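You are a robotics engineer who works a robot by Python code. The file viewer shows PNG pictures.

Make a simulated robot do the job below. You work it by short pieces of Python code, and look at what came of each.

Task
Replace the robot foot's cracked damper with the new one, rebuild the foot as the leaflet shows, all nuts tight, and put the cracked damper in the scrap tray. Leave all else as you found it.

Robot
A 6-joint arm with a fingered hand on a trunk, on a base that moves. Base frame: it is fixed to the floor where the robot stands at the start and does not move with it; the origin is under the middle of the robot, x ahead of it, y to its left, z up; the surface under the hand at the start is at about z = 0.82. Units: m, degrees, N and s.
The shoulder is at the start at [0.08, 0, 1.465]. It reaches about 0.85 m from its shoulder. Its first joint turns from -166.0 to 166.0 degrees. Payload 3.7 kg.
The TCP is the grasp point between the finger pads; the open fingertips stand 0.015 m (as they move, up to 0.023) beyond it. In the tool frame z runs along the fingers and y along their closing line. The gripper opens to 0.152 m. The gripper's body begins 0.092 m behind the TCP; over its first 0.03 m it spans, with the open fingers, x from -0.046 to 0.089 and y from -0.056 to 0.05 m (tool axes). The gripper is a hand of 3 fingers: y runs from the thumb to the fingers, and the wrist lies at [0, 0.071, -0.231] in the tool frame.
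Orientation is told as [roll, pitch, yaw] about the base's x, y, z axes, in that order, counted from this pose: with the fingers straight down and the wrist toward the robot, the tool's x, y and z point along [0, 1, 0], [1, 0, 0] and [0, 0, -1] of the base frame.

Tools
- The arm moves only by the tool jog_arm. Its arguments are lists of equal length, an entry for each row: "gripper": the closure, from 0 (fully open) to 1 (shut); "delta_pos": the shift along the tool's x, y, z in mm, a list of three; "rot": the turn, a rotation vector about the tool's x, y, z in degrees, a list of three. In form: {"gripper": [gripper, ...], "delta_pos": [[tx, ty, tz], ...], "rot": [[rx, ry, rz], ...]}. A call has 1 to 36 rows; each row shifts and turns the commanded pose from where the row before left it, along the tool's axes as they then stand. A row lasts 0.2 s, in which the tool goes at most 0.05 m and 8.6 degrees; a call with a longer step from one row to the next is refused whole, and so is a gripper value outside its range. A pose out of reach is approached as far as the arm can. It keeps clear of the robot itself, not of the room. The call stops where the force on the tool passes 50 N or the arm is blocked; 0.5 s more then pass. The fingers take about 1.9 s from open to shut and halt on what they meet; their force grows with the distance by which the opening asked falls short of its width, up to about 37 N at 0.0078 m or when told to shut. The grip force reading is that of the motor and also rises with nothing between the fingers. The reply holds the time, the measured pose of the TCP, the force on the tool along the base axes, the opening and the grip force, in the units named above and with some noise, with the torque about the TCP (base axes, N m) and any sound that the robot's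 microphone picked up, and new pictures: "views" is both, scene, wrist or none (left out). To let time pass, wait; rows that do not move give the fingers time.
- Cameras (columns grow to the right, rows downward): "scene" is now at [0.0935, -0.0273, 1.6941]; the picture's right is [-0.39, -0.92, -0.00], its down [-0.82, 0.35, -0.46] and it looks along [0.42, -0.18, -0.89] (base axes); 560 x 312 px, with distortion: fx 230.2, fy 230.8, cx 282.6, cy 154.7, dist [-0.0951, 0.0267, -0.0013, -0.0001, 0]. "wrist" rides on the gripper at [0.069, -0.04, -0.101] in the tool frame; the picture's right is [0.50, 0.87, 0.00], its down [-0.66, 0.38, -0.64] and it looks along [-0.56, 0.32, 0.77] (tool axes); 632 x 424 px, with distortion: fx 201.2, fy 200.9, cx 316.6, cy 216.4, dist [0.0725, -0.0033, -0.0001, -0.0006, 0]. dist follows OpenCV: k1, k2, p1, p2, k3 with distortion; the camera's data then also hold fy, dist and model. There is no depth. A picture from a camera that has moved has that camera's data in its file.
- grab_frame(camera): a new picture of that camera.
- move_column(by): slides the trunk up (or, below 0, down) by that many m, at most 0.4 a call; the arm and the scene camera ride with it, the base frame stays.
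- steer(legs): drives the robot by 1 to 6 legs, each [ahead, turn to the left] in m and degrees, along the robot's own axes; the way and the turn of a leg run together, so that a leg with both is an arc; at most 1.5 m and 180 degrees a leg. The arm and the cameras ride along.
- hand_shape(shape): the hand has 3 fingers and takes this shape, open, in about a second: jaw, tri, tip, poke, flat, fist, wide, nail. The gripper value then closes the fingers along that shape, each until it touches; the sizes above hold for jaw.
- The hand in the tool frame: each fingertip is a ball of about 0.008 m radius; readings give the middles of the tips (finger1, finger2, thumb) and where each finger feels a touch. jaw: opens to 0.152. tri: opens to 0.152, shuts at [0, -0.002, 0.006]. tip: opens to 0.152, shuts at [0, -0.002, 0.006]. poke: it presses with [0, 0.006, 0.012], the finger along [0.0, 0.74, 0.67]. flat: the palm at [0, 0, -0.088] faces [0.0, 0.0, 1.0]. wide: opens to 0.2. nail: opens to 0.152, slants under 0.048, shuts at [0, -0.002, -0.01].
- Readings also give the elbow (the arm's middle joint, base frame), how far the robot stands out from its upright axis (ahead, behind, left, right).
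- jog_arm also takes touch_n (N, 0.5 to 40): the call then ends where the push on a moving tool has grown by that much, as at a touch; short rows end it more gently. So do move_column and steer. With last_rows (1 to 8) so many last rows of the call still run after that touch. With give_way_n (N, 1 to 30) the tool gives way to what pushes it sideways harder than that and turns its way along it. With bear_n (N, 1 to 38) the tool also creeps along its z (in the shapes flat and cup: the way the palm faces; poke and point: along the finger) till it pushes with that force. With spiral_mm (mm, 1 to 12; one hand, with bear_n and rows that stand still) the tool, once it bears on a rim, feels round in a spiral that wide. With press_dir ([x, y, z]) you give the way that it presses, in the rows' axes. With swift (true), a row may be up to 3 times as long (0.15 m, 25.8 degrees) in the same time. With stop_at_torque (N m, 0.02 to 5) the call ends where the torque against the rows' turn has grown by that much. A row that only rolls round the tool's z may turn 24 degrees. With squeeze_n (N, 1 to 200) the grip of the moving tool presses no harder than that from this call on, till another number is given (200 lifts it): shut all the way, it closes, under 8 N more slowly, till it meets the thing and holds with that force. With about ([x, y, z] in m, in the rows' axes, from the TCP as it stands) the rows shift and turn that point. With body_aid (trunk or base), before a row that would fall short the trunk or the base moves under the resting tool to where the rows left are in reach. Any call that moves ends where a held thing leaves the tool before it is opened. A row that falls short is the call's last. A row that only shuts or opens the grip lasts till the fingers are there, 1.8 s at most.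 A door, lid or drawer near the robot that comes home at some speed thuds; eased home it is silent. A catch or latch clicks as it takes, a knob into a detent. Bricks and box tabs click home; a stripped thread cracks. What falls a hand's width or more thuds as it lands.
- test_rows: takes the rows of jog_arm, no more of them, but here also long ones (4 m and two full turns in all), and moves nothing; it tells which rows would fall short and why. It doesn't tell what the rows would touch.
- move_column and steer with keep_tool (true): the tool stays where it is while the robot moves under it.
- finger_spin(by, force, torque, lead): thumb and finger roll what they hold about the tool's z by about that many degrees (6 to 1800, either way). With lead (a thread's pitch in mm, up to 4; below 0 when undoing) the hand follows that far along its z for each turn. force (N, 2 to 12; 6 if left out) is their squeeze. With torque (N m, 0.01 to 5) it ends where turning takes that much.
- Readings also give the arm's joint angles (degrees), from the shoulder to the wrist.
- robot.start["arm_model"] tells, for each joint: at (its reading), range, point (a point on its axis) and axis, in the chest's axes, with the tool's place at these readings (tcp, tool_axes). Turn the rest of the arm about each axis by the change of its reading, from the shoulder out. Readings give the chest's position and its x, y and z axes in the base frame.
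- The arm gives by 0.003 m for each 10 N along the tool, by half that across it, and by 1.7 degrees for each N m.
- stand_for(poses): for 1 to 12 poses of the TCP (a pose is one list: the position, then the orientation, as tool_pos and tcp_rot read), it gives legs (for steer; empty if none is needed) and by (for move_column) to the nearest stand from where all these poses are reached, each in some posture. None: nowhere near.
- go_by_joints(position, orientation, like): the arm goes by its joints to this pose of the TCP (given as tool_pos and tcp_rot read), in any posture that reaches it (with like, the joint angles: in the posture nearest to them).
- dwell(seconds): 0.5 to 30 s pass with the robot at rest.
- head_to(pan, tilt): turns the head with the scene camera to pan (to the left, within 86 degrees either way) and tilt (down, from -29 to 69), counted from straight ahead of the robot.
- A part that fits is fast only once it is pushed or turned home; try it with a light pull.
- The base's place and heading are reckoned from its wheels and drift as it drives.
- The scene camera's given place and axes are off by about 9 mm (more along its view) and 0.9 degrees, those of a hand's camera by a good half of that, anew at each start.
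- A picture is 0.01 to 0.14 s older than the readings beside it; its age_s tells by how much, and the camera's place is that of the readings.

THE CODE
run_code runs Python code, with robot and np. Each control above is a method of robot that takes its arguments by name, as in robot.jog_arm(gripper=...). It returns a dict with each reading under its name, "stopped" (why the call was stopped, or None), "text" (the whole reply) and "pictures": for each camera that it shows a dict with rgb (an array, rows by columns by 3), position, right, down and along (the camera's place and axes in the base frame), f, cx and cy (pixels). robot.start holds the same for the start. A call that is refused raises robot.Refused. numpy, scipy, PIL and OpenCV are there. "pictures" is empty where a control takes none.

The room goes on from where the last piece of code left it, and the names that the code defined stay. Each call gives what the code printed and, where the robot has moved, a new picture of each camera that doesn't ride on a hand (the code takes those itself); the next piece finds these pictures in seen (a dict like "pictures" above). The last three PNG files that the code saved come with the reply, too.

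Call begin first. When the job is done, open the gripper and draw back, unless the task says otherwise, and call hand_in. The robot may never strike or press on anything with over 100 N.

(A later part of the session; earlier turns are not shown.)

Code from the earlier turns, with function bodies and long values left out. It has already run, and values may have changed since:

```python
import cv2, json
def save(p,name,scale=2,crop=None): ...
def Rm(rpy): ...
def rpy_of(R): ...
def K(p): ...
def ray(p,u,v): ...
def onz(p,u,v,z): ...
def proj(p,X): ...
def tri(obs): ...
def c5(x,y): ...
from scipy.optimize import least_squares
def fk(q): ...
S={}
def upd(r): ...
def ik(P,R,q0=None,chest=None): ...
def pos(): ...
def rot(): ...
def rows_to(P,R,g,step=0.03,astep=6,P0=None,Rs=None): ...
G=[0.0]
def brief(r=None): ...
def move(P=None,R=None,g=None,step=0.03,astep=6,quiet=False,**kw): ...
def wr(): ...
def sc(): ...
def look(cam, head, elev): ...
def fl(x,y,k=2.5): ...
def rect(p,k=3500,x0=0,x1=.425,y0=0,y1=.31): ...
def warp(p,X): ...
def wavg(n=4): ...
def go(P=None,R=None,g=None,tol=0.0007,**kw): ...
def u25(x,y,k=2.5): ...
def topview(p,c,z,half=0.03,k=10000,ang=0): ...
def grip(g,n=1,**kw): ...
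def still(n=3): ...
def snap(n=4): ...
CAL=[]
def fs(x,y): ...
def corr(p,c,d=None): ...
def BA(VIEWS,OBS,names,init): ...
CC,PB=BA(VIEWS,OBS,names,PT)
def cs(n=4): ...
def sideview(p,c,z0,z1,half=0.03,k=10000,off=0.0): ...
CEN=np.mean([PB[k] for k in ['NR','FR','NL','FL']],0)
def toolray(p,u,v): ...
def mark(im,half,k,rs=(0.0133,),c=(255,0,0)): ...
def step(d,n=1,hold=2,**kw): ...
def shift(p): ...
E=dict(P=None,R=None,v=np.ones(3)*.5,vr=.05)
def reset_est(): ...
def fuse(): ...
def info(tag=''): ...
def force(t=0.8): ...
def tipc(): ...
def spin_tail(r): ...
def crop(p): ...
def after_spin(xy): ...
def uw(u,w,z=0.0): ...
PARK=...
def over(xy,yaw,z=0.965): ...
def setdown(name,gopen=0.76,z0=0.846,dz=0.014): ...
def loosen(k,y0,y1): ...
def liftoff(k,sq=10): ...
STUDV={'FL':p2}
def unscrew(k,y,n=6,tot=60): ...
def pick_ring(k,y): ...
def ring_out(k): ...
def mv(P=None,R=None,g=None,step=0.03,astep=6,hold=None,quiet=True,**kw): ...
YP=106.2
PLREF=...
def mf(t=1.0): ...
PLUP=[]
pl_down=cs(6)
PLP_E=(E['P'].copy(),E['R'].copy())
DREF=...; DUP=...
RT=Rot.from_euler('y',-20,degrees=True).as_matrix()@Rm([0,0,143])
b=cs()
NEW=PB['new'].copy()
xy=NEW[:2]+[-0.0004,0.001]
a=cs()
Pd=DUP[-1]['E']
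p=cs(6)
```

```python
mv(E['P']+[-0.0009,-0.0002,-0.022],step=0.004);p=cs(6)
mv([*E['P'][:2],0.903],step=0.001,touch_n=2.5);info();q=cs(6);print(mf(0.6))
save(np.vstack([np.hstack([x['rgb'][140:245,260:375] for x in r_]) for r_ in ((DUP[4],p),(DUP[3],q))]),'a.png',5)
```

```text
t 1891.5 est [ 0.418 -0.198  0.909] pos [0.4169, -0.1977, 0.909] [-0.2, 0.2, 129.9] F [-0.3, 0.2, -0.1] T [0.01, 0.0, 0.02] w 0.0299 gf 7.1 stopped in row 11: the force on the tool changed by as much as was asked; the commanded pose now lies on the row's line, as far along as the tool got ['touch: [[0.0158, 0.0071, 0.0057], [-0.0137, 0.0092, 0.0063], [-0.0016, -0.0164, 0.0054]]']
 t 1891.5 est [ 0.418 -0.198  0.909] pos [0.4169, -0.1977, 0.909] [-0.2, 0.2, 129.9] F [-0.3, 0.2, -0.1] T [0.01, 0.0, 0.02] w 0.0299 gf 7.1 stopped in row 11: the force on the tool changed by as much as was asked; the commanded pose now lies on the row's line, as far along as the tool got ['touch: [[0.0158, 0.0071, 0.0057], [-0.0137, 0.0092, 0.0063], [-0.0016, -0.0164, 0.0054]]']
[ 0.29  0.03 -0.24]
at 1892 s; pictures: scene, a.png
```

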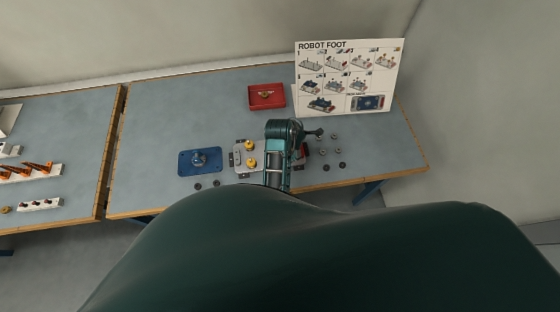

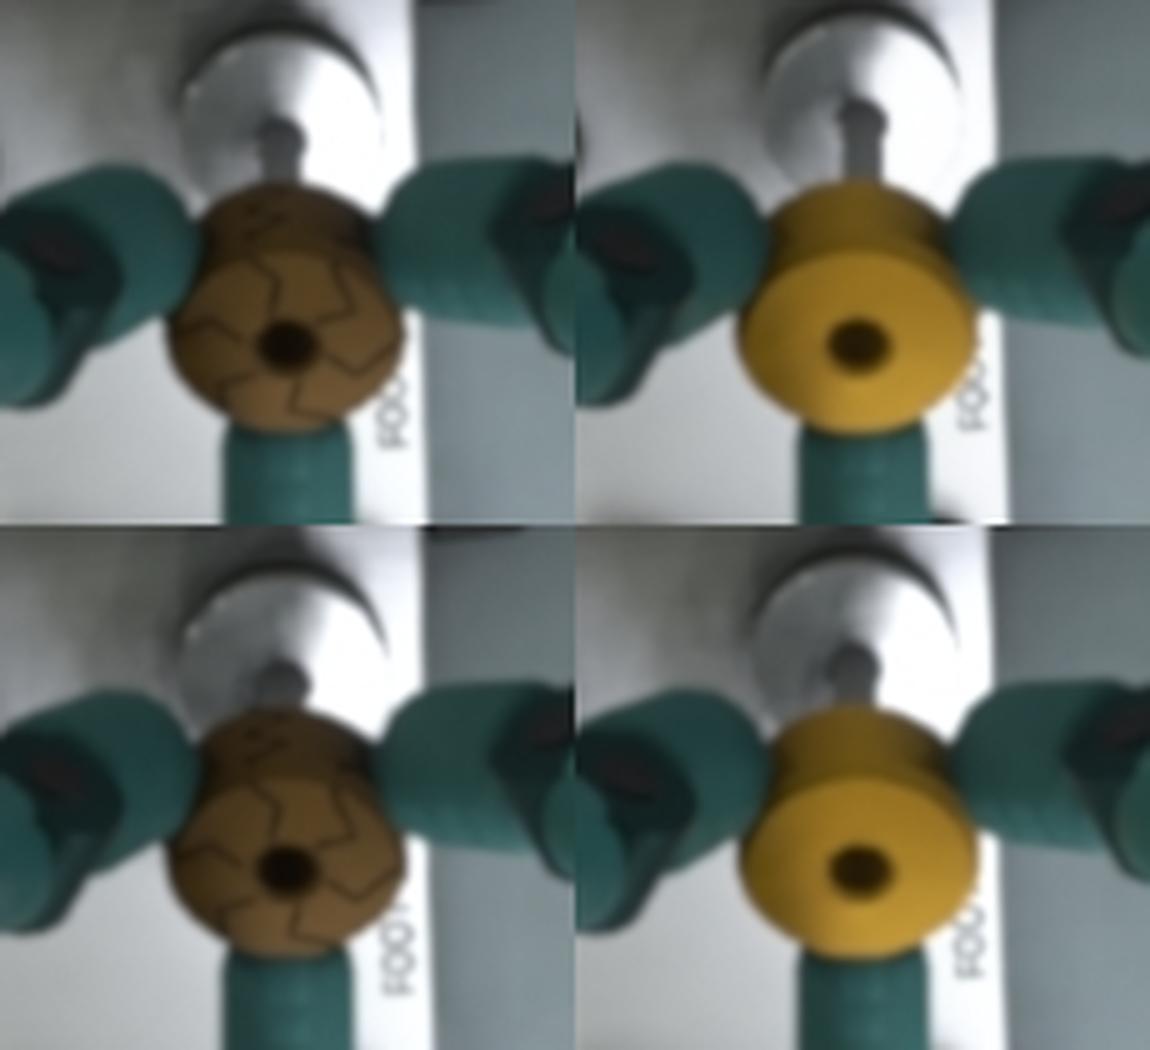

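```python
mv([*E['P'][:2],0.896],step=0.001,touch_n=4);info();q=cs(6);print(mf(0.6))
save(np.hstack([x['rgb'][140:245,260:375] for x in (DUP[2],q)]),'a.png',5)
```

```text
t 1895.8 est [ 0.4179 -0.1978  0.8962] pos [0.4179, -0.1967, 0.8964] [-0.2, 0.2, 129.9] F [-0.7, 0.1, 0.6] T [0.02, 0.0, -0.01] w 0.0294 gf 8.2  ['touch: [[0.0149, 0.0078, 0.0063], [-0.0135, 0.0094, 0.0059], [-0.001, -0.0163, 0.0062]]']
[ 0.    0.52 -0.27]
at 1896 s; pictures: scene, a.png
```

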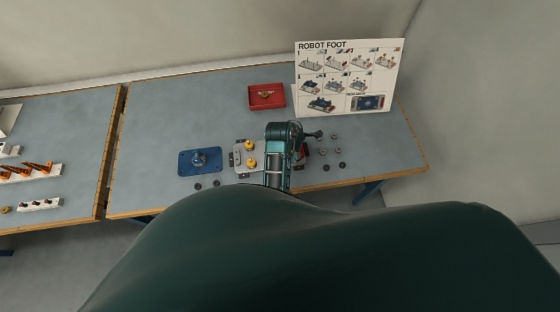

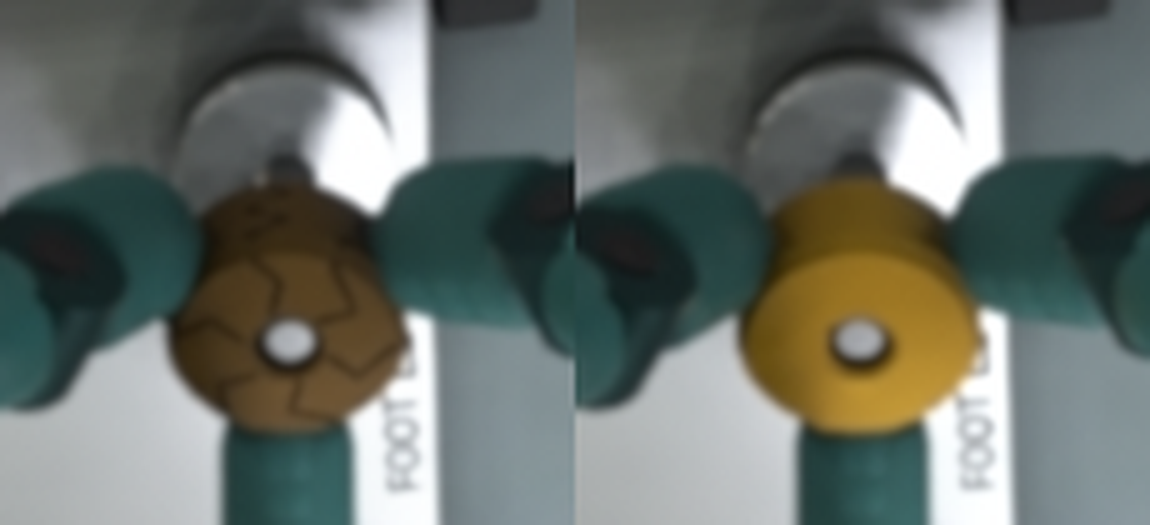

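```python
mv([*E['P'][:2],0.874],step=0.002,touch_n=5);info()
mv([*E['P'][:2],0.863],step=0.001,touch_n=4);info();print(mf(0.6));q=cs(6)
assert E['P'][2]<0.870
grip(0.69);grip(0.69,2);a=cs(6)
mv([*E['P'][:2],0.92],step=0.006);b=cs(6)
save(np.hstack([x['rgb'][120:260,245:390] for x in (DREF,q,a)]),'a.png',3.5)
G[0]=0.3;over(uw(0,0.0),115,0.955);p=cs(6);save(p,'b.png',2,(150,0,480,300))
```

```text
t 1899.7 est [ 0.4179 -0.1978  0.8744] pos [0.4175, -0.1981, 0.8751] [-0.2, 0.2, 129.9] F [2.4, 1.2, 0.9] T [0.05, 0.05, 0.0] w 0.0296 gf 7.9  ['touch: [[0.015, 0.0075, 0.0059], [-0.0149, 0.0084, 0.0065], [-0.0014, -0.0169, 0.0062]]']
 t 1903.0 est [ 0.4179 -0.1978  0.863 ] pos [0.4191, -0.1968, 0.8644] [-0.2, 0.2, 129.9] F [0.5, 0.1, 3.9] T [-0.01, 0.05, 0.02] w 0.0297 gf 8.3  ['touch: [[0.0149, 0.0075, 0.0054], [-0.0132, 0.0091, 0.0064], [-0.001, -0.0175, 0.0059]]']
[0.34 0.44 2.49]
at 1911 s; pictures: scene, a.png, b.png
```

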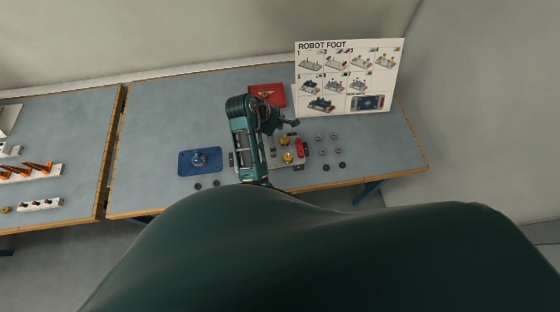

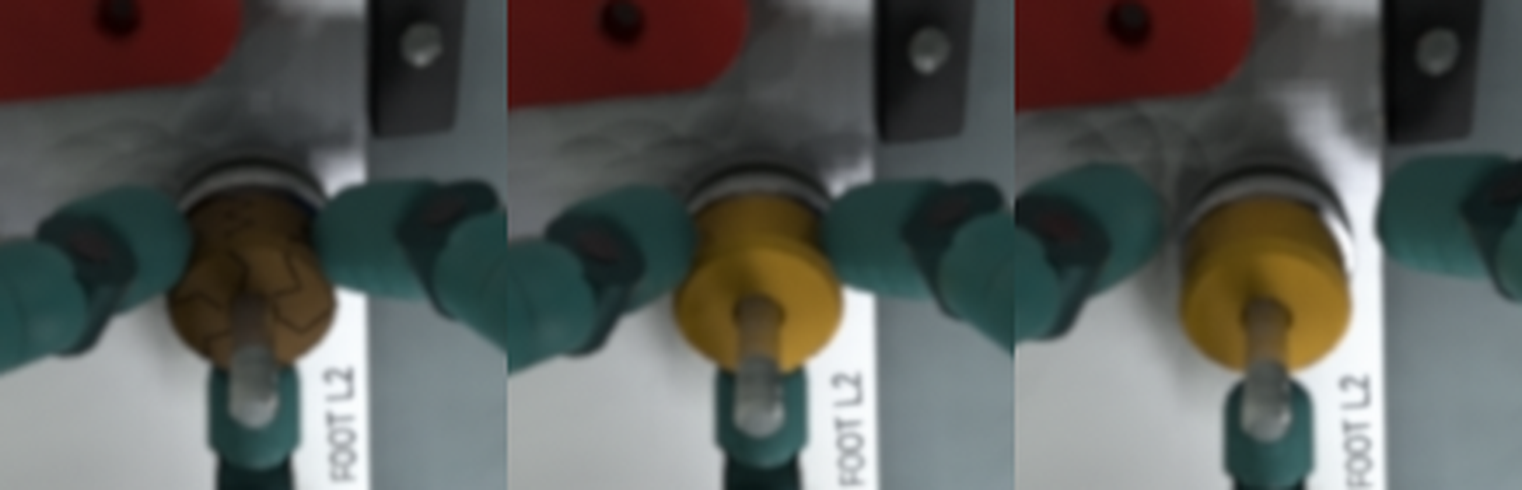

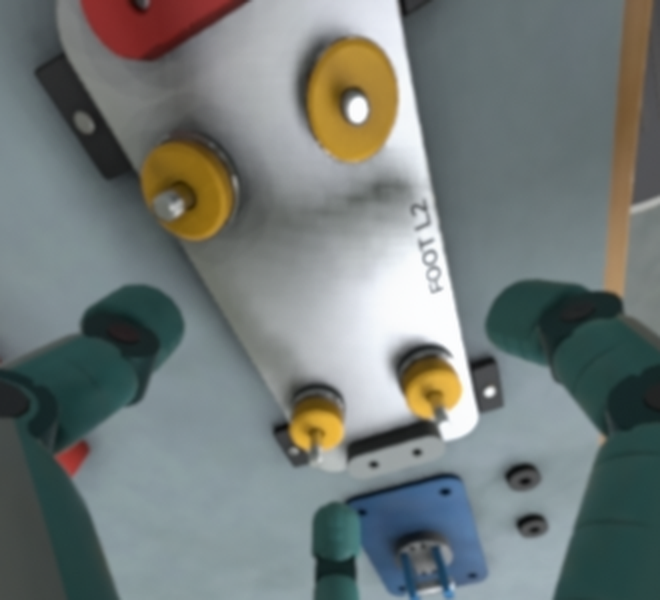

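```python
P,R=PLP_E;G[0]=0.52
mv([*P[:2],0.955],YP,step=0.025);mv([*P[:2],0.90],YP,step=0.012);mv([*P[:2],0.852],YP,step=0.005,touch_n=4);info()
assert not S['stopped']
mv([*P[:2],0.838],YP,step=0.001,touch_n=2);mv(E['P']+[0,0,0.0005]);a=cs(6)
grip(1.0,1,squeeze_n=8);grip(1.0,2);grip(1.0,4,squeeze_n=30);info();print(tipc())
E['load']=4
mv(E['P']+[0,0,0.015],step=0.002);print(mf(),S['ft_torque']);b=cs(8)
def toolview(p,c,z,half,k):
    # rectified view in tool frame (x right, y up), plane z=const
    t=np.arange(-half,half,1/k)+.5/k;a_,b_=np.meshgrid(t,t)
    X=np.stack([c[0]+a_,c[1]-b_,np.full_like(a_,z)],-1)
    q=dict(p);q.update(CAMT);return warp(q,X)
pp=corr(CAL[0],CC)
Cs=[corr(x,CC) for x in CAL]
Rt=np.mean([x['tR'].T@np.stack([x['right'],x['down'],x['along']],1) for x in Cs],0);u_,_,v_=np.linalg.svd(Rt);Rt=u_@v_
CAMT=dict(position=np.mean([x['tR'].T@(x['position']-x['tp']) for x in Cs],0),right=Rt[:,0],down=Rt[:,1],along=Rt[:,2]);print(CAMT)
HT={k:Rm([0,0,YP]).T@(PB[k]-CEN) for k in ['NR','FR','NL']}
save(np.vstack([np.hstack([mark(toolview(x,HT[k],0.016,0.02,10000),0.02,10000,(0.0055,)) for k in HT]) for x in (pl_down,b)]),'a.png',1.2)
```

```text
t 1918.2 est [0.5512 0.1205 0.8521] pos [0.5526, 0.1217, 0.8523] [0.1, 0.1, 106.1] F [-0.2, -0.2, -0.5] T [-0.02, -0.01, 0.0] w 0.0731 gf 0.0  []
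 t 1920.9 est [0.551  0.1203 0.8437] pos [0.5531, 0.1211, 0.8436] [0.1, 0.1, 106.1] F [-0.6, -0.1, 0.9] T [0.01, 0.02, -0.02] w 0.0731 gf 0.0 stopped in row 11: the force on the tool changed by as much as was asked; the commanded pose now lies on the row's line, as far along as the tool got ['touch: [-, [-0.0383, 0.0219, 0.0161], -]']
 t 1924.7 est [0.5513 0.1206 0.8443] pos [0.5528, 0.1214, 0.8431] [0.2, 0.1, 106.0] F [0.3, 0.2, -0.1] T [0.01, 0.03, -0.05] w 0.0477 gf 30.3  ['touch: [[0.0261, 0.014, 0.0059], [-0.0204, 0.0119, 0.0053], [-0.0001, -0.0257, 0.0057]]']
(array([3.4651, 0.5957]), np.float64(31.36610046230575), np.float64(5.966666666666666))
[ 0.1   0.09 -5.46] [0.05, 0.0, 0.01]
{'position': array([ 0.0713, -0.0417, -0.1089]), 'right': array([ 0.4957,  0.8685, -0.0047]), 'down': array([-0.6702,  0.3791, -0.6381]), 'along': array([-0.5524,  0.3194,  0.77  ])}
at 1928 s; pictures: scene, a.png
```

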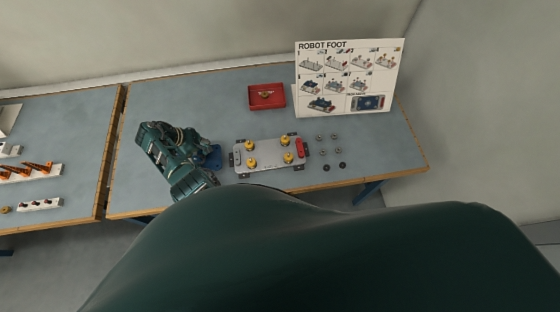

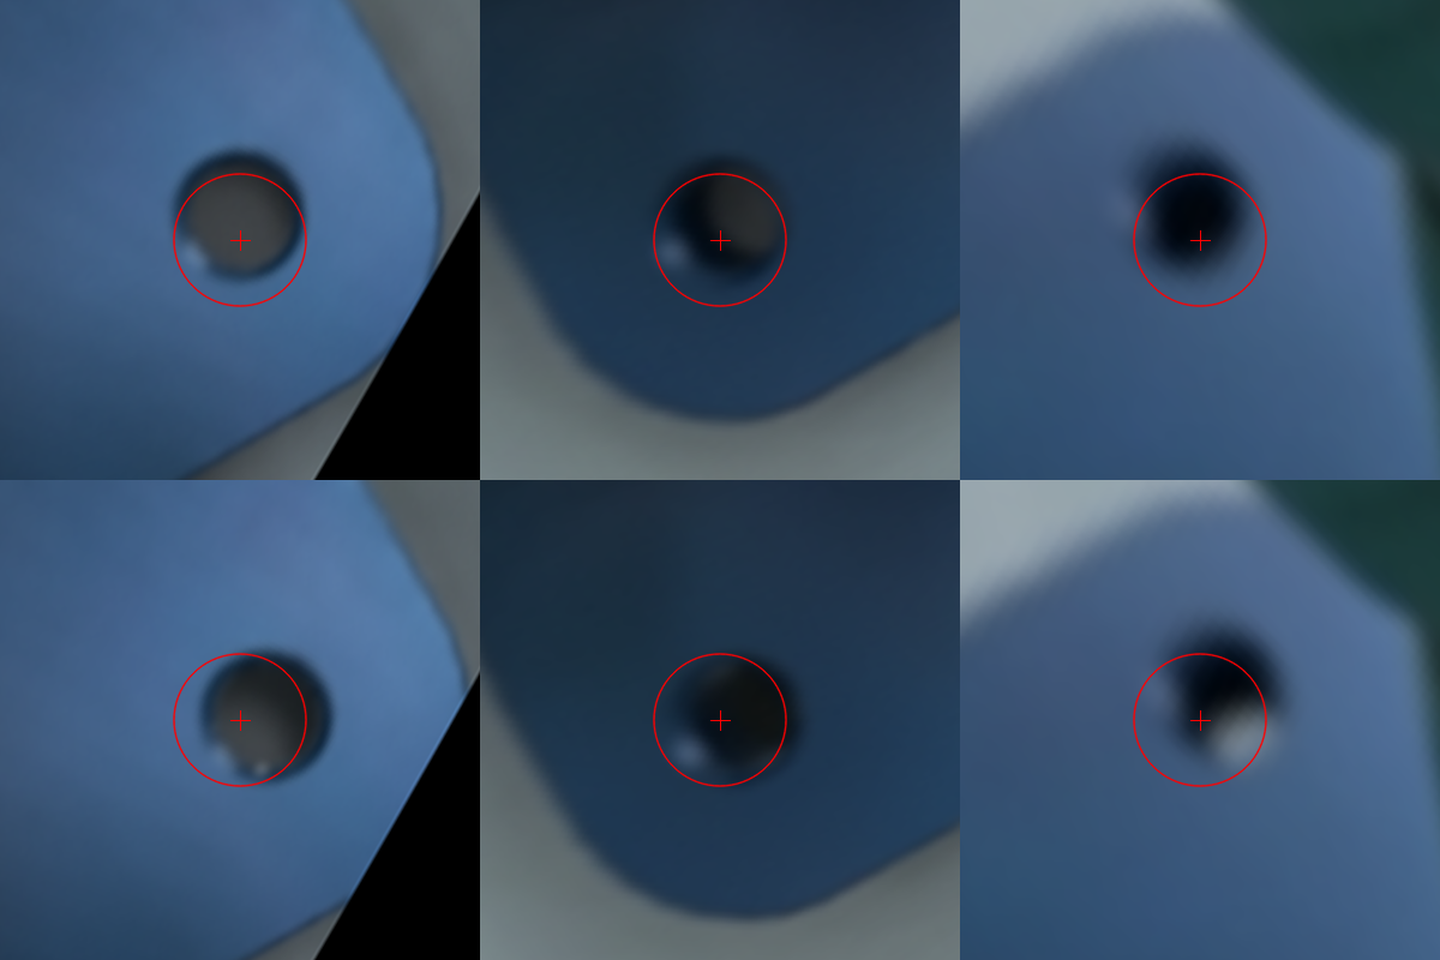

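```python
hold_b=b
def tp(p): q=dict(p);q.update(CAMT);return q
def hole_px(k,x,y,x0,y0): return proj(tp(b),[HT[k][0]+(x-x0)/12000,HT[k][1]-(y-y0)/12000,0.016])[0]
Hold={'NR':hole_px('NR',240,215,240,240),'FR':hole_px('FR',723,220,720,240),'NL':hole_px('NL',1187,210,1200,240)}
Hnew={'NR':hole_px('NR',267,715,240,720),'FR':hole_px('FR',737,716,720,720),'NL':hole_px('NL',1217,692,1200,720)}
def fitpl(H):
    def f(x):
        c,s_=np.cos(x[3]),np.sin(x[3]);return np.ravel([proj(tp(b),[x[0]+c*HT[k][0]-s_*HT[k][1],x[1]+s_*HT[k][0]+c*HT[k][1],x[2]])[0]-H[k] for k in H])
    o=least_squares(f,[0,0,.016,0],x_scale=.001);print(o.x[:3]*1000,np.degrees(o.x[3]),o.fun);return o.x
xo=fitpl(Hold);xn=fitpl(Hnew)
dth=np.degrees(xn[3]-xo[3])
Y2=106.1+dth   # plate turned +dth about tool z (down) = -dth about base z
Pt=np.array([0.4722,-0.1394,0.93])+Rm([0,0,106.1])@np.r_[xo[:2],0]-Rm([0,0,Y2])@np.r_[xn[:2],0];print(Pt,Y2)
mv([*E['P'][:2],0.945],step=0.008);mv([*Pt[:2],0.945],Y2,step=0.012);mv(Pt,Y2,step=0.003,touch_n=4);info();c=cs(8)
save(np.hstack([x['rgb'][0:280,140:430] for x in (PLUP[-1],c)]),'a.png',3)
```

```text
[-0.1703  1.7348 15.5304] 0.3503710989753833 [ 0.2112 -0.064  -0.1589  0.2465 -0.1522 -0.2339]
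[ 2.3654  0.6652 14.4863] -0.14272138810339885 [ 0.1653  0.144  -0.2582 -0.0069  0.0862 -0.2702]
[ 0.4743 -0.1377  0.93  ] 105.60690751292121
 t 1939.1 est [ 0.4742 -0.1374  0.9299] pos [0.474, -0.1366, 0.9297] [0.1, -0.1, 105.7] F [0.0, -0.2, -5.8] T [0.05, -0.01, 0.04] w 0.0476 gf 29.9  ['touch: [[0.0259, 0.0144, 0.0058], [-0.021, 0.0124, 0.0047], [0.0002, -0.0262, 0.0064]]']
at 1939 s; pictures: scene, a.png
```

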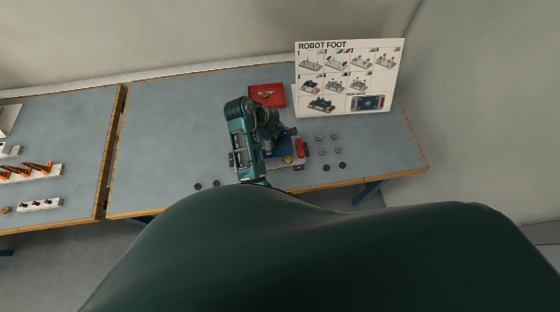

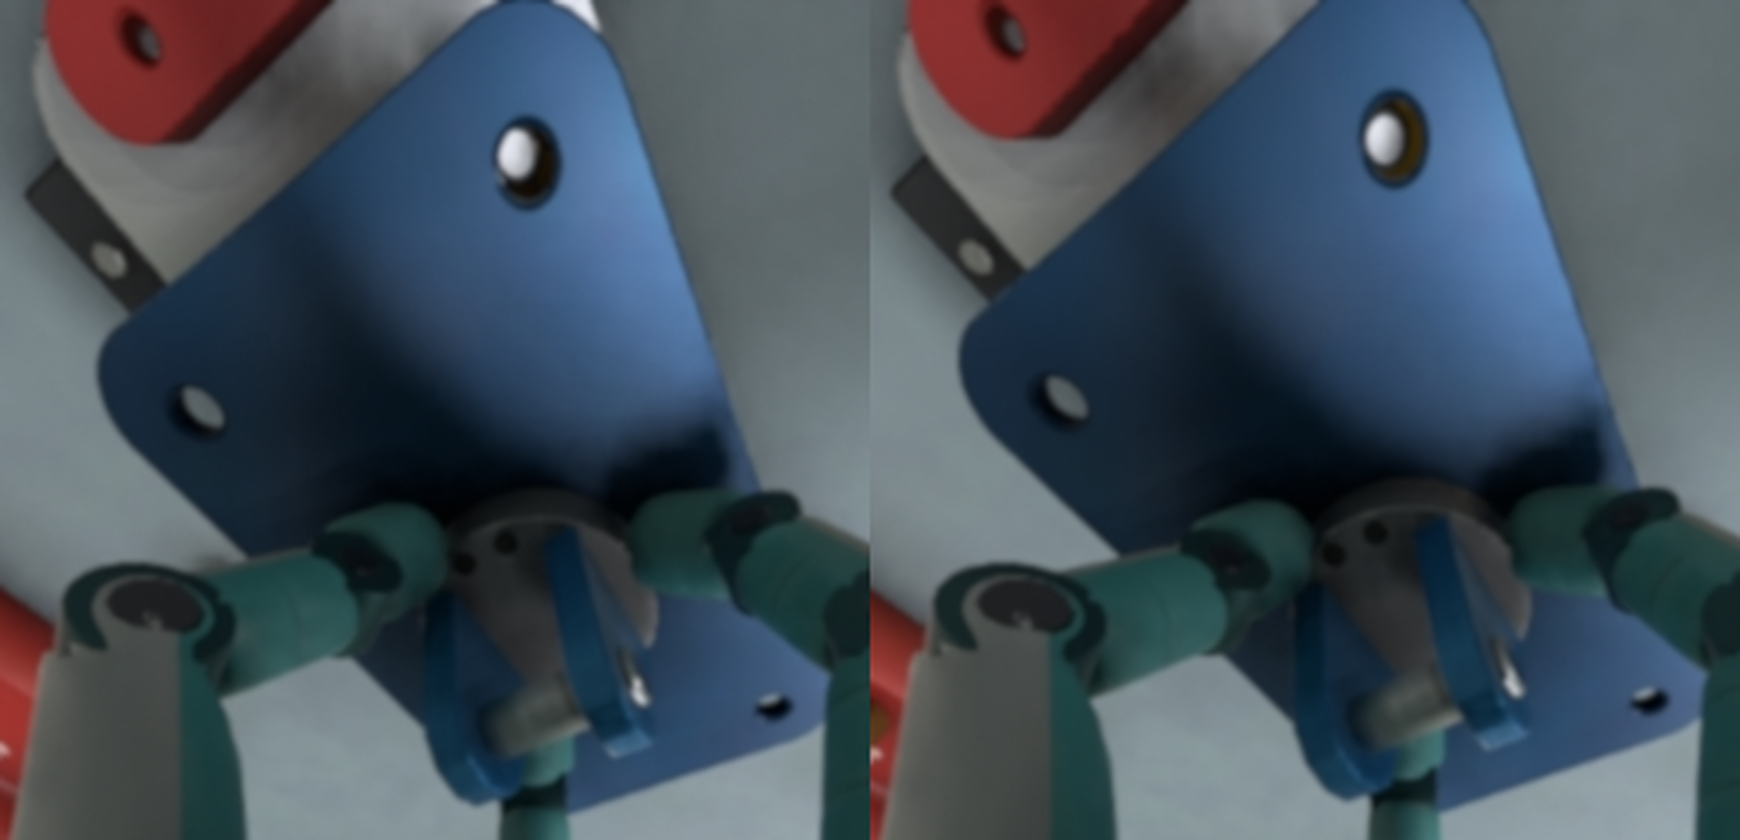

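```python
E['load']=-10
mv(E['P']+[0.0008,-0.0008,-0.006],step=0.002,touch_n=3);a=cs(6);print(mf(0.6))
mv([*E['P'][:2],0.910],step=0.001,touch_n=4);info();print(mf(0.6));c=cs(6)
save(np.hstack([x['rgb'][0:280,140:430] for x in (a,c)]),'a.png',3)
```

```text
[ 0.04 -0.13 -5.71]
 t 1945.1 est [ 0.475  -0.1382  0.91  ] pos [0.4746, -0.1385, 0.9103] [0.1, -0.1, 105.7] F [-0.4, -0.4, -5.1] T [0.0, -0.02, 0.06] w 0.0477 gf 29.6  ['touch: [[0.0258, 0.0145, 0.0061], [-0.021, 0.0117, 0.0053], [0.0002, -0.0256, 0.0059]]']
[-0.36 -0.2  -5.73]
at 1946 s; pictures: scene, a.png
```

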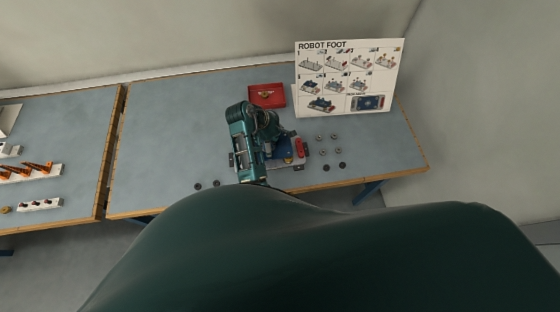

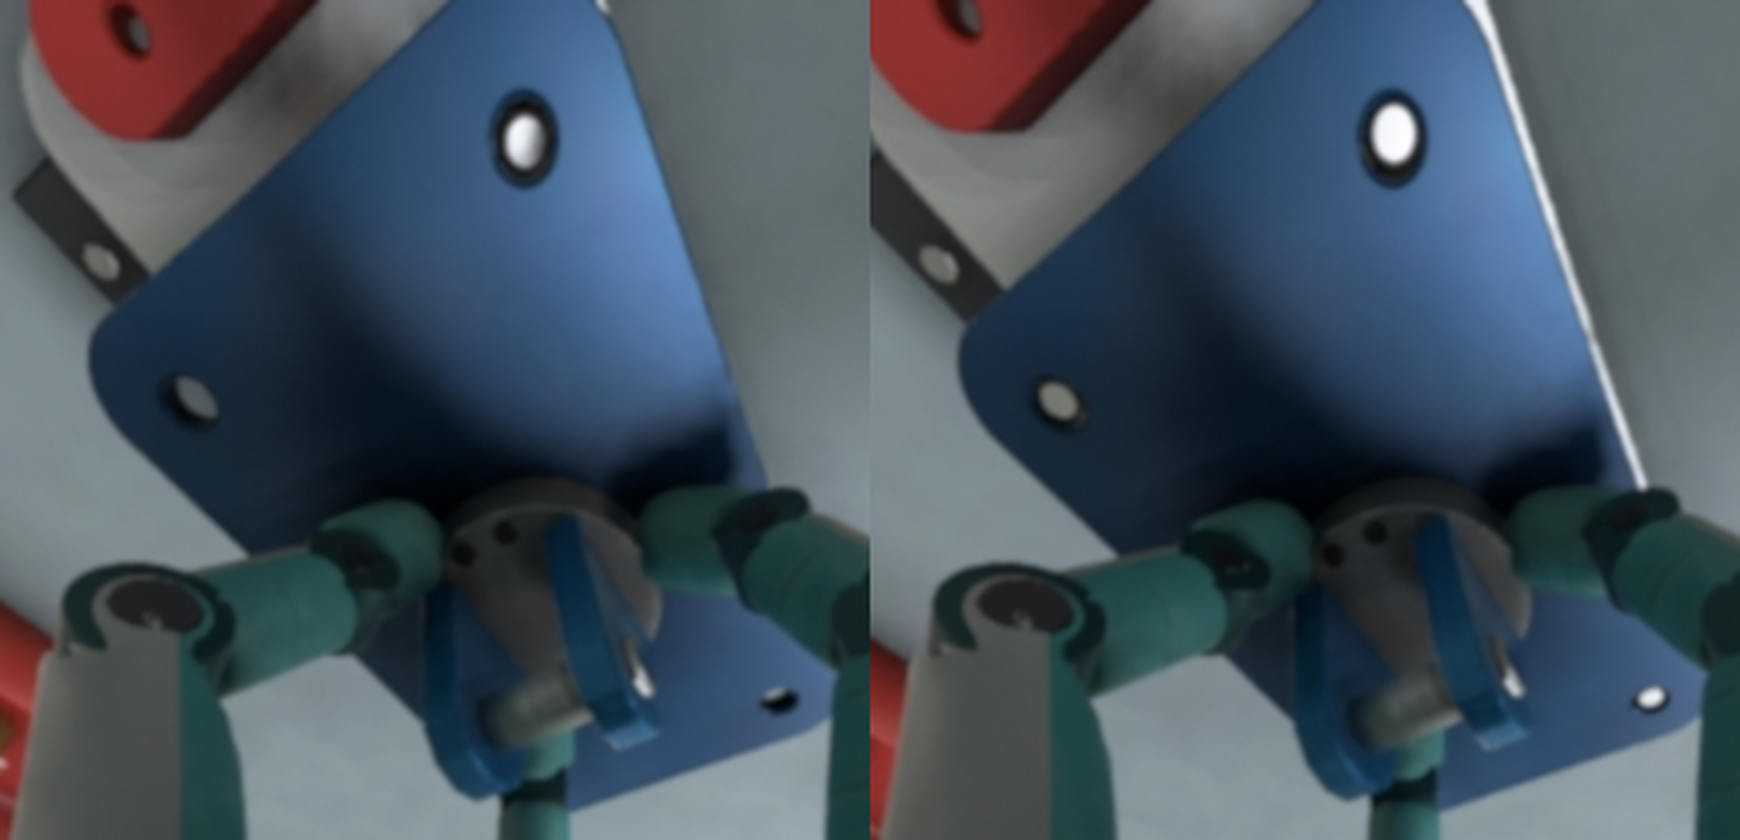

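```python
mv([*E['P'][:2],0.894],step=0.002,touch_n=5);info();print(mf(0.6))
for i in range(9):
    mv(E['P']+[0,0,-0.001]);f=mf(0.6);print(E['P'],f)
    if f[2]>0.0: break
c=cs(6)
assert E['P'][2]<0.8915
grip(0.52);grip(0.52,2);info();E['load']=0;d=cs(6)
mv(E['P']+[0,0,0.06],step=0.006);mv([*CEN[:2],0.97],YP);p=cs(6)
save(np.hstack([x['rgb'][0:280,140:430] for x in (PLREF,c)]),'a.png',3)
save(mark(topview(p,CEN,0.874,0.11,4500,ang=-13.8),0.11,4500,(0.027,)),'b.png',1)
```

```text
t 1948.4 est [ 0.475  -0.1382  0.894 ] pos [0.4748, -0.1392, 0.894] [0.1, -0.2, 105.7] F [-1.0, 2.5, -4.7] T [0.08, 0.02, -0.02] w 0.048 gf 30.1  ['touch: [[0.0264, 0.014, 0.0057], [-0.0204, 0.0117, 0.0051], [0.0, -0.026, 0.0058]]']
[-0.18  2.75 -4.88]
[ 0.475  -0.1382  0.893 ] [-0.33  2.38 -4.9 ]
[ 0.475  -0.1382  0.892 ] [-1.04  0.98 -4.95]
[ 0.475  -0.1382  0.891 ] [-0.14  2.48 -4.73]
[ 0.475  -0.1382  0.89  ] [-2.11  1.79 -4.3 ]
[ 0.475  -0.1382  0.889 ] [-1.08  0.66 -3.38]
[ 0.475  -0.1382  0.888 ] [-0.53  0.56 -0.4 ]
[ 0.475  -0.1382  0.887 ] [ 2.28 -1.24  2.59]
 t 1963.5 est [ 0.475  -0.1382  0.887 ] pos [0.4743, -0.1395, 0.8884] [0.0, 0.1, 105.5] F [0.4, 0.5, 0.8] T [-0.01, 0.05, 0.01] w 0.0733 gf 0.1  ['touch: [[0.0405, 0.0233, 0.0156], -, -]']
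at 1967 s; pictures: scene, a.png, b.png
```

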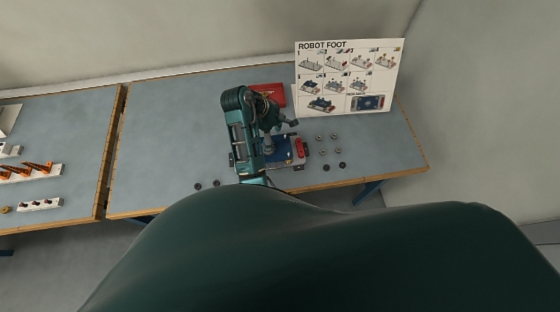

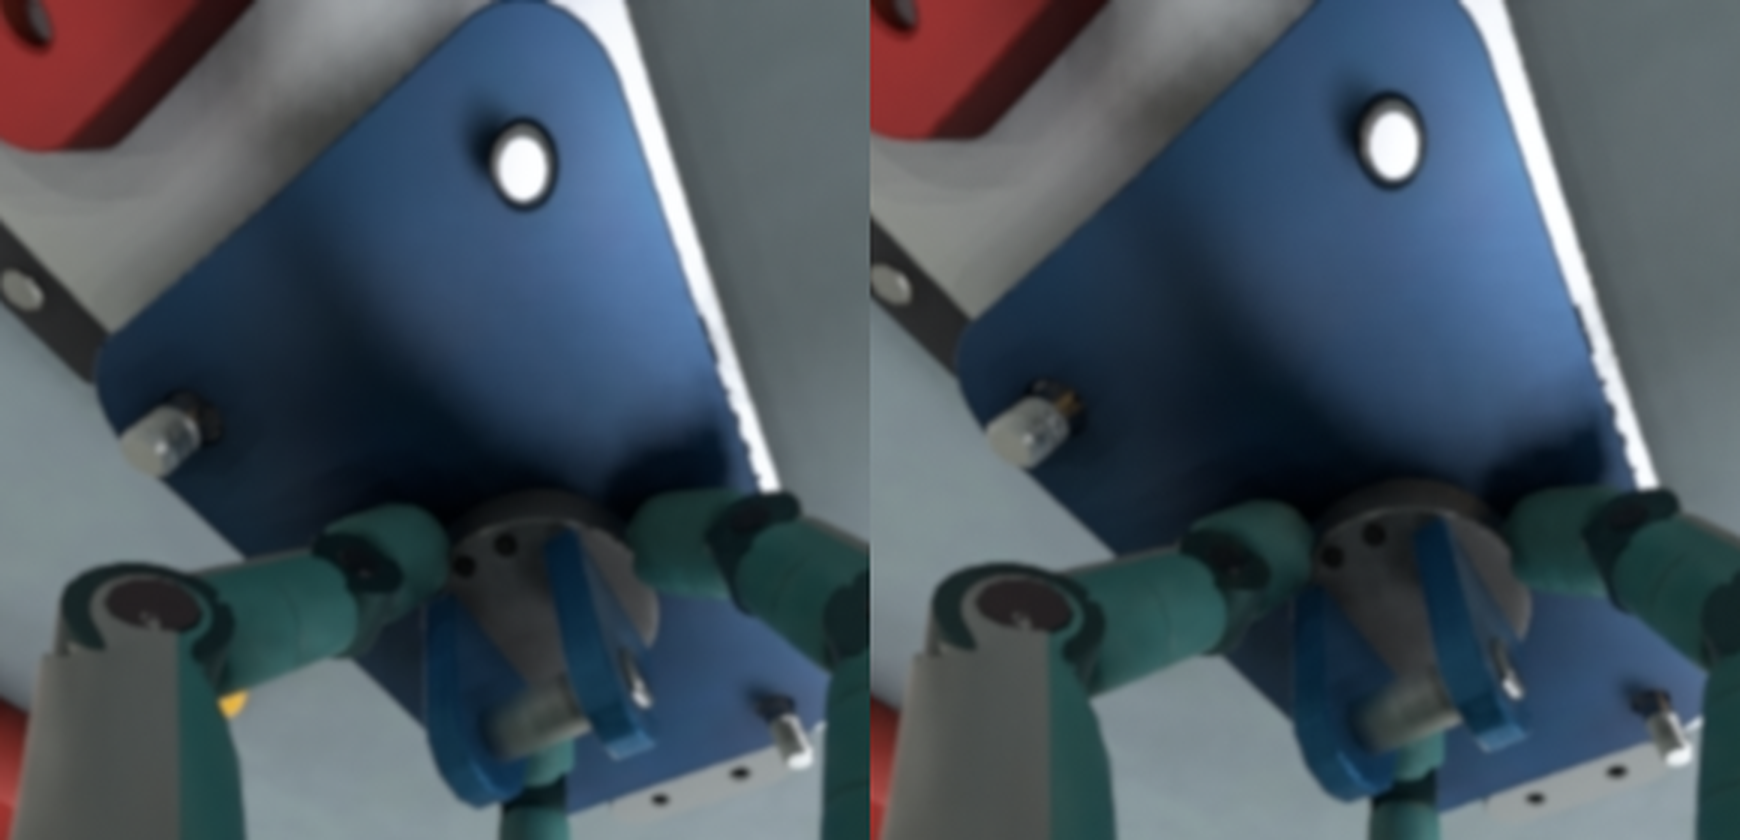

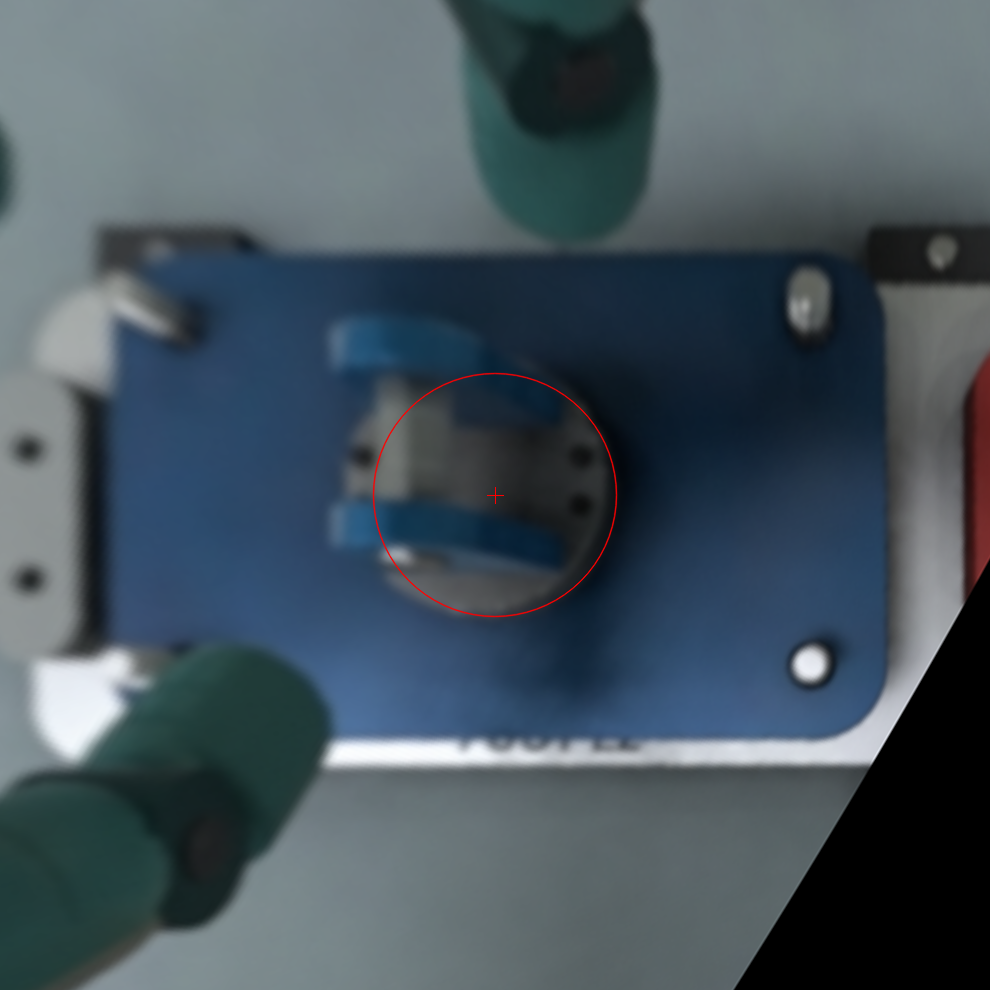

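```python
def hover_park(name,ztop,g=0.74,rs=(0.0125,)):
    P,y=PARK[name];G[0]=g
    over(P,y,0.955);mv([P[0],P[1],0.885],y,step=0.015);mv([P[0],P[1],0.862],y,step=0.006);p=cs(6)
    return p
def tv(p,z,half=0.02,k=10000,rs=(0.0125,),gain=1.0,c=(0,0)):
    im=np.clip(toolview(p,c,z,half,k).astype(float)*gain,0,255).astype(np.uint8);return mark(im,half,k,rs)
p=hover_park('rNR',0.831)
row1=[tv(STUDV['r'+k],0.9368-0.896,rs=(0.003,)) for k in ['FL','NL','FR','NR']]
row2=[tv(STUDV['r'+k],0.0045,rs=(0.005,0.0125),gain=3) for k in ['FL','NL','FR','NR']]
save(np.vstack([np.hstack(row1),np.hstack(row2)]),'a.png',1)
save(tv(p,E['P'][2]-0.831,rs=(0.005,0.0125),gain=2),'b.png',1.5)
```

```text
est reset [ 0.8126  2.7744 -2.8   ]
est reset [-1.6874 -3.6256  2.9   ]
at 1973 s; pictures: scene, a.png, b.png
```

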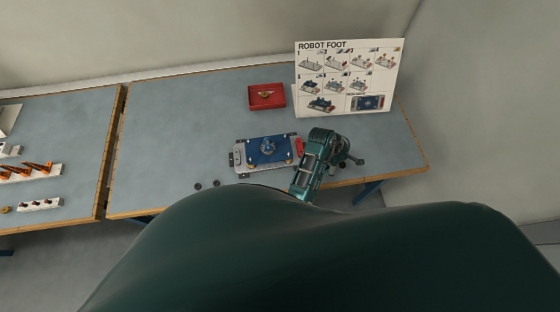

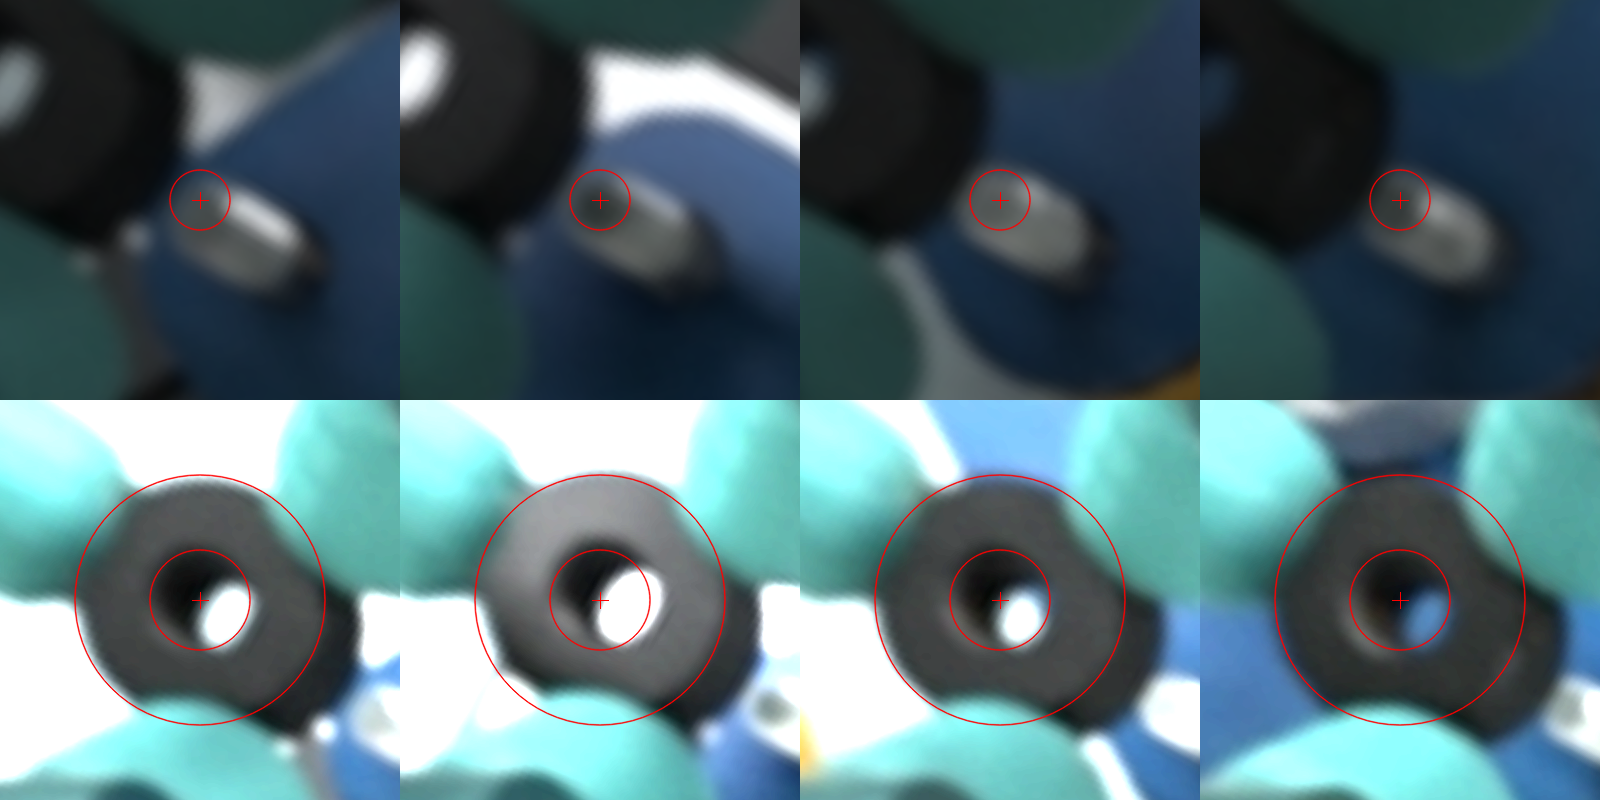

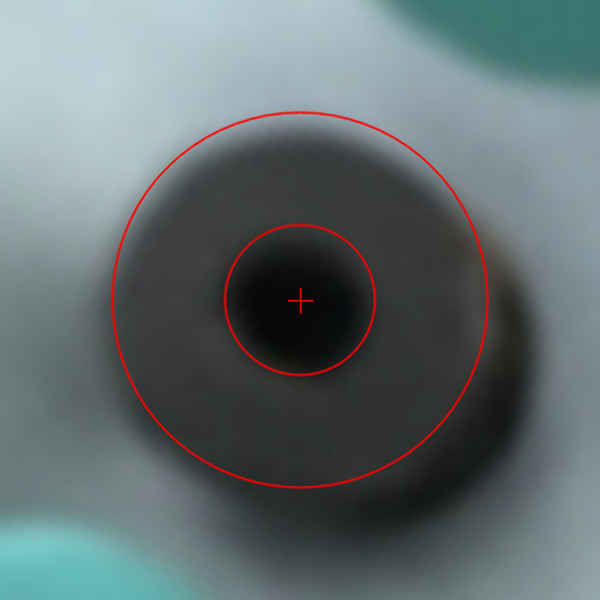

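```python
_fuse=fuse
def fuse():
    if np.linalg.norm(pos()-E['P'])>0.0025 and np.linalg.norm(S['force'])<3.5+E.get('load',0): still(4)
    _fuse()
def pick_table(name,dxy=(0,0),sq=6):
    P,y=PARK[name];xy=P[:2]+(Rm([0,0,y])@np.r_[np.array(dxy)/1000,0])[:2]
    mv([*xy,0.852],y,step=0.004);mv([*xy,0.841],y,step=0.003,touch_n=3)
    if S['stopped']: raise Exception('early touch')
    mv([*xy,0.831],y,step=0.001,touch_n=2,quiet=True)
    mv(E['P']+[0,0,0.0003])
    grip(1.0,1,squeeze_n=sq);grip(1.0,3);info()
    mv(E['P']+[0,0,0.016],step=0.004);mv(E['P']+[0,0,0.02],step=0.008)
    if not(S['grasp_force']>3 and 0.018<S['width']<0.03): raise Exception('no grip')
def hover_stud(k,y,z=0.938):
    xy=PB[k][:2];over(xy,y,0.96);mv([*xy,0.948],y,step=0.006);mv([*xy,z],y,step=0.004);return cs(8)
def show_align(p,ztop=0.0045,name='a.png'):
    save(np.hstack([tv(p,E['P'][2]-0.896,0.016,12000,rs=(0.003,),gain=1.6),tv(p,ztop,0.016,12000,rs=(0.005,0.0125),gain=2.5),cv2.resize(p['rgb'][150:246,270:366],(384,384),interpolation=cv2.INTER_CUBIC)]),name,1.3)
pick_table('rNR',(0,-0.5))
p=hover_stud('NR',78);info();show_align(p)
```

```text
t 1978.0 est [ 0.3344 -0.3213  0.8364] pos [0.3354, -0.3198, 0.8364] [0.1, 0.2, 95.1] F [-0.5, 0.5, 0.6] T [-0.03, 0.01, 0.0] w 0.038 gf 0.1 stopped in row 7: the force on the tool changed by as much as was asked; the commanded pose now lies on the row's line, as far along as the tool got []
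 t 1980.8 est [ 0.3347 -0.3213  0.8371] pos [0.336, -0.3211, 0.8374] [0.1, 0.2, 95.1] F [-0.1, -0.4, -0.4] T [0.0, 0.01, -0.03] w 0.0201 gf 5.7  ['touch: [[0.0104, 0.007, 0.0061], [-0.0117, 0.0065, 0.0062], [-0.0003, -0.0112, 0.0075]]']
 t 1985.7 est [ 0.3343 -0.3214  0.9566] pos [0.3344, -0.3199, 0.9566] [0.1, 0.2, 95.1] F [0.5, 0.5, 0.5] T [-0.02, -0.01, -0.04] w 0.0062 gf 0.1 stopped in row 10: the held thing left the tool; the commanded pose is now the measured one ['heard: thud']
 t 1990.6 est [ 0.4181 -0.1969  0.938 ] pos [0.4172, -0.1962, 0.9381] [0.0, 0.1, 78.3] F [0.3, 0.3, 0.0] T [0.03, 0.03, 0.01] w 0.0001 gf 5.9  []
at 1991 s; pictures: scene, a.png
```

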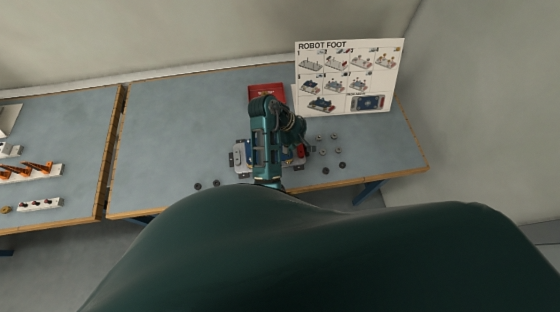

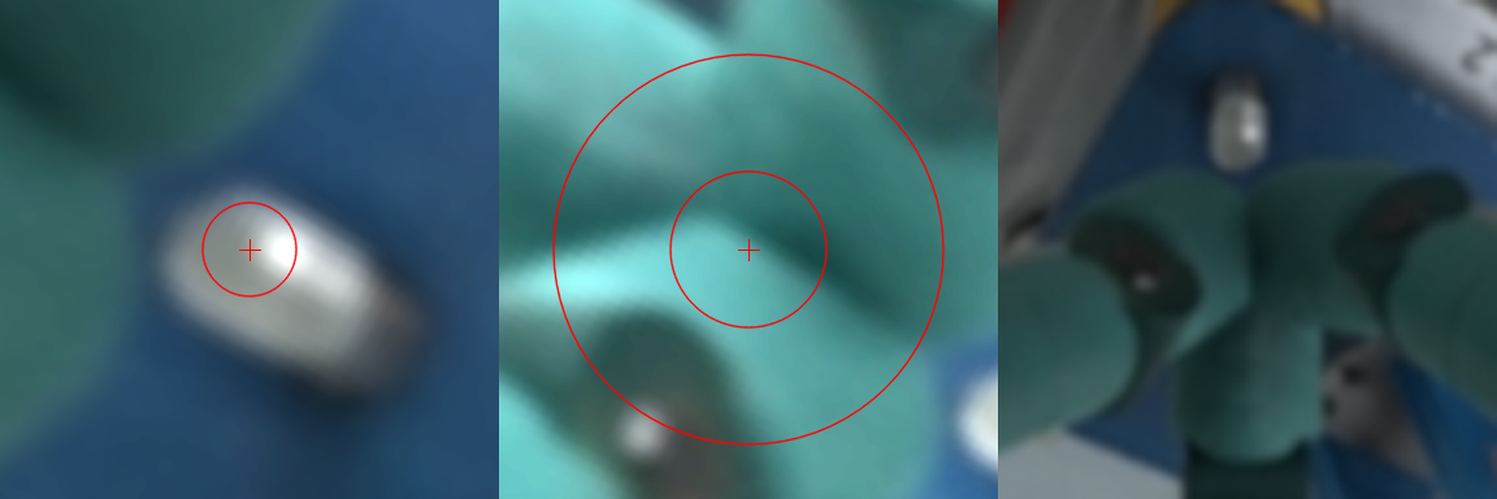

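```python
mv([*E['P'][:2],0.96],step=0.008);grip(0.6)
P,y=PARK['rNR'];over(P,y,0.96);mv([*P[:2],0.90],y,step=0.012);p=cs(6);info()
save(p,'a.png',2.2);save(mark(topview(p,P,0.831,0.06,6000),0.06,6000,(0.0125,)),'b.png',1)
```

```text
t 1997.6 est [ 0.3342 -0.3205  0.8998] pos [0.334, -0.3191, 0.8992] [0.0, -0.1, 94.8] F [0.2, 0.1, -0.1] T [0.01, 0.02, 0.0] w 0.0603 gf 0.1  []
at 1998 s; pictures: scene, a.png, b.png
```

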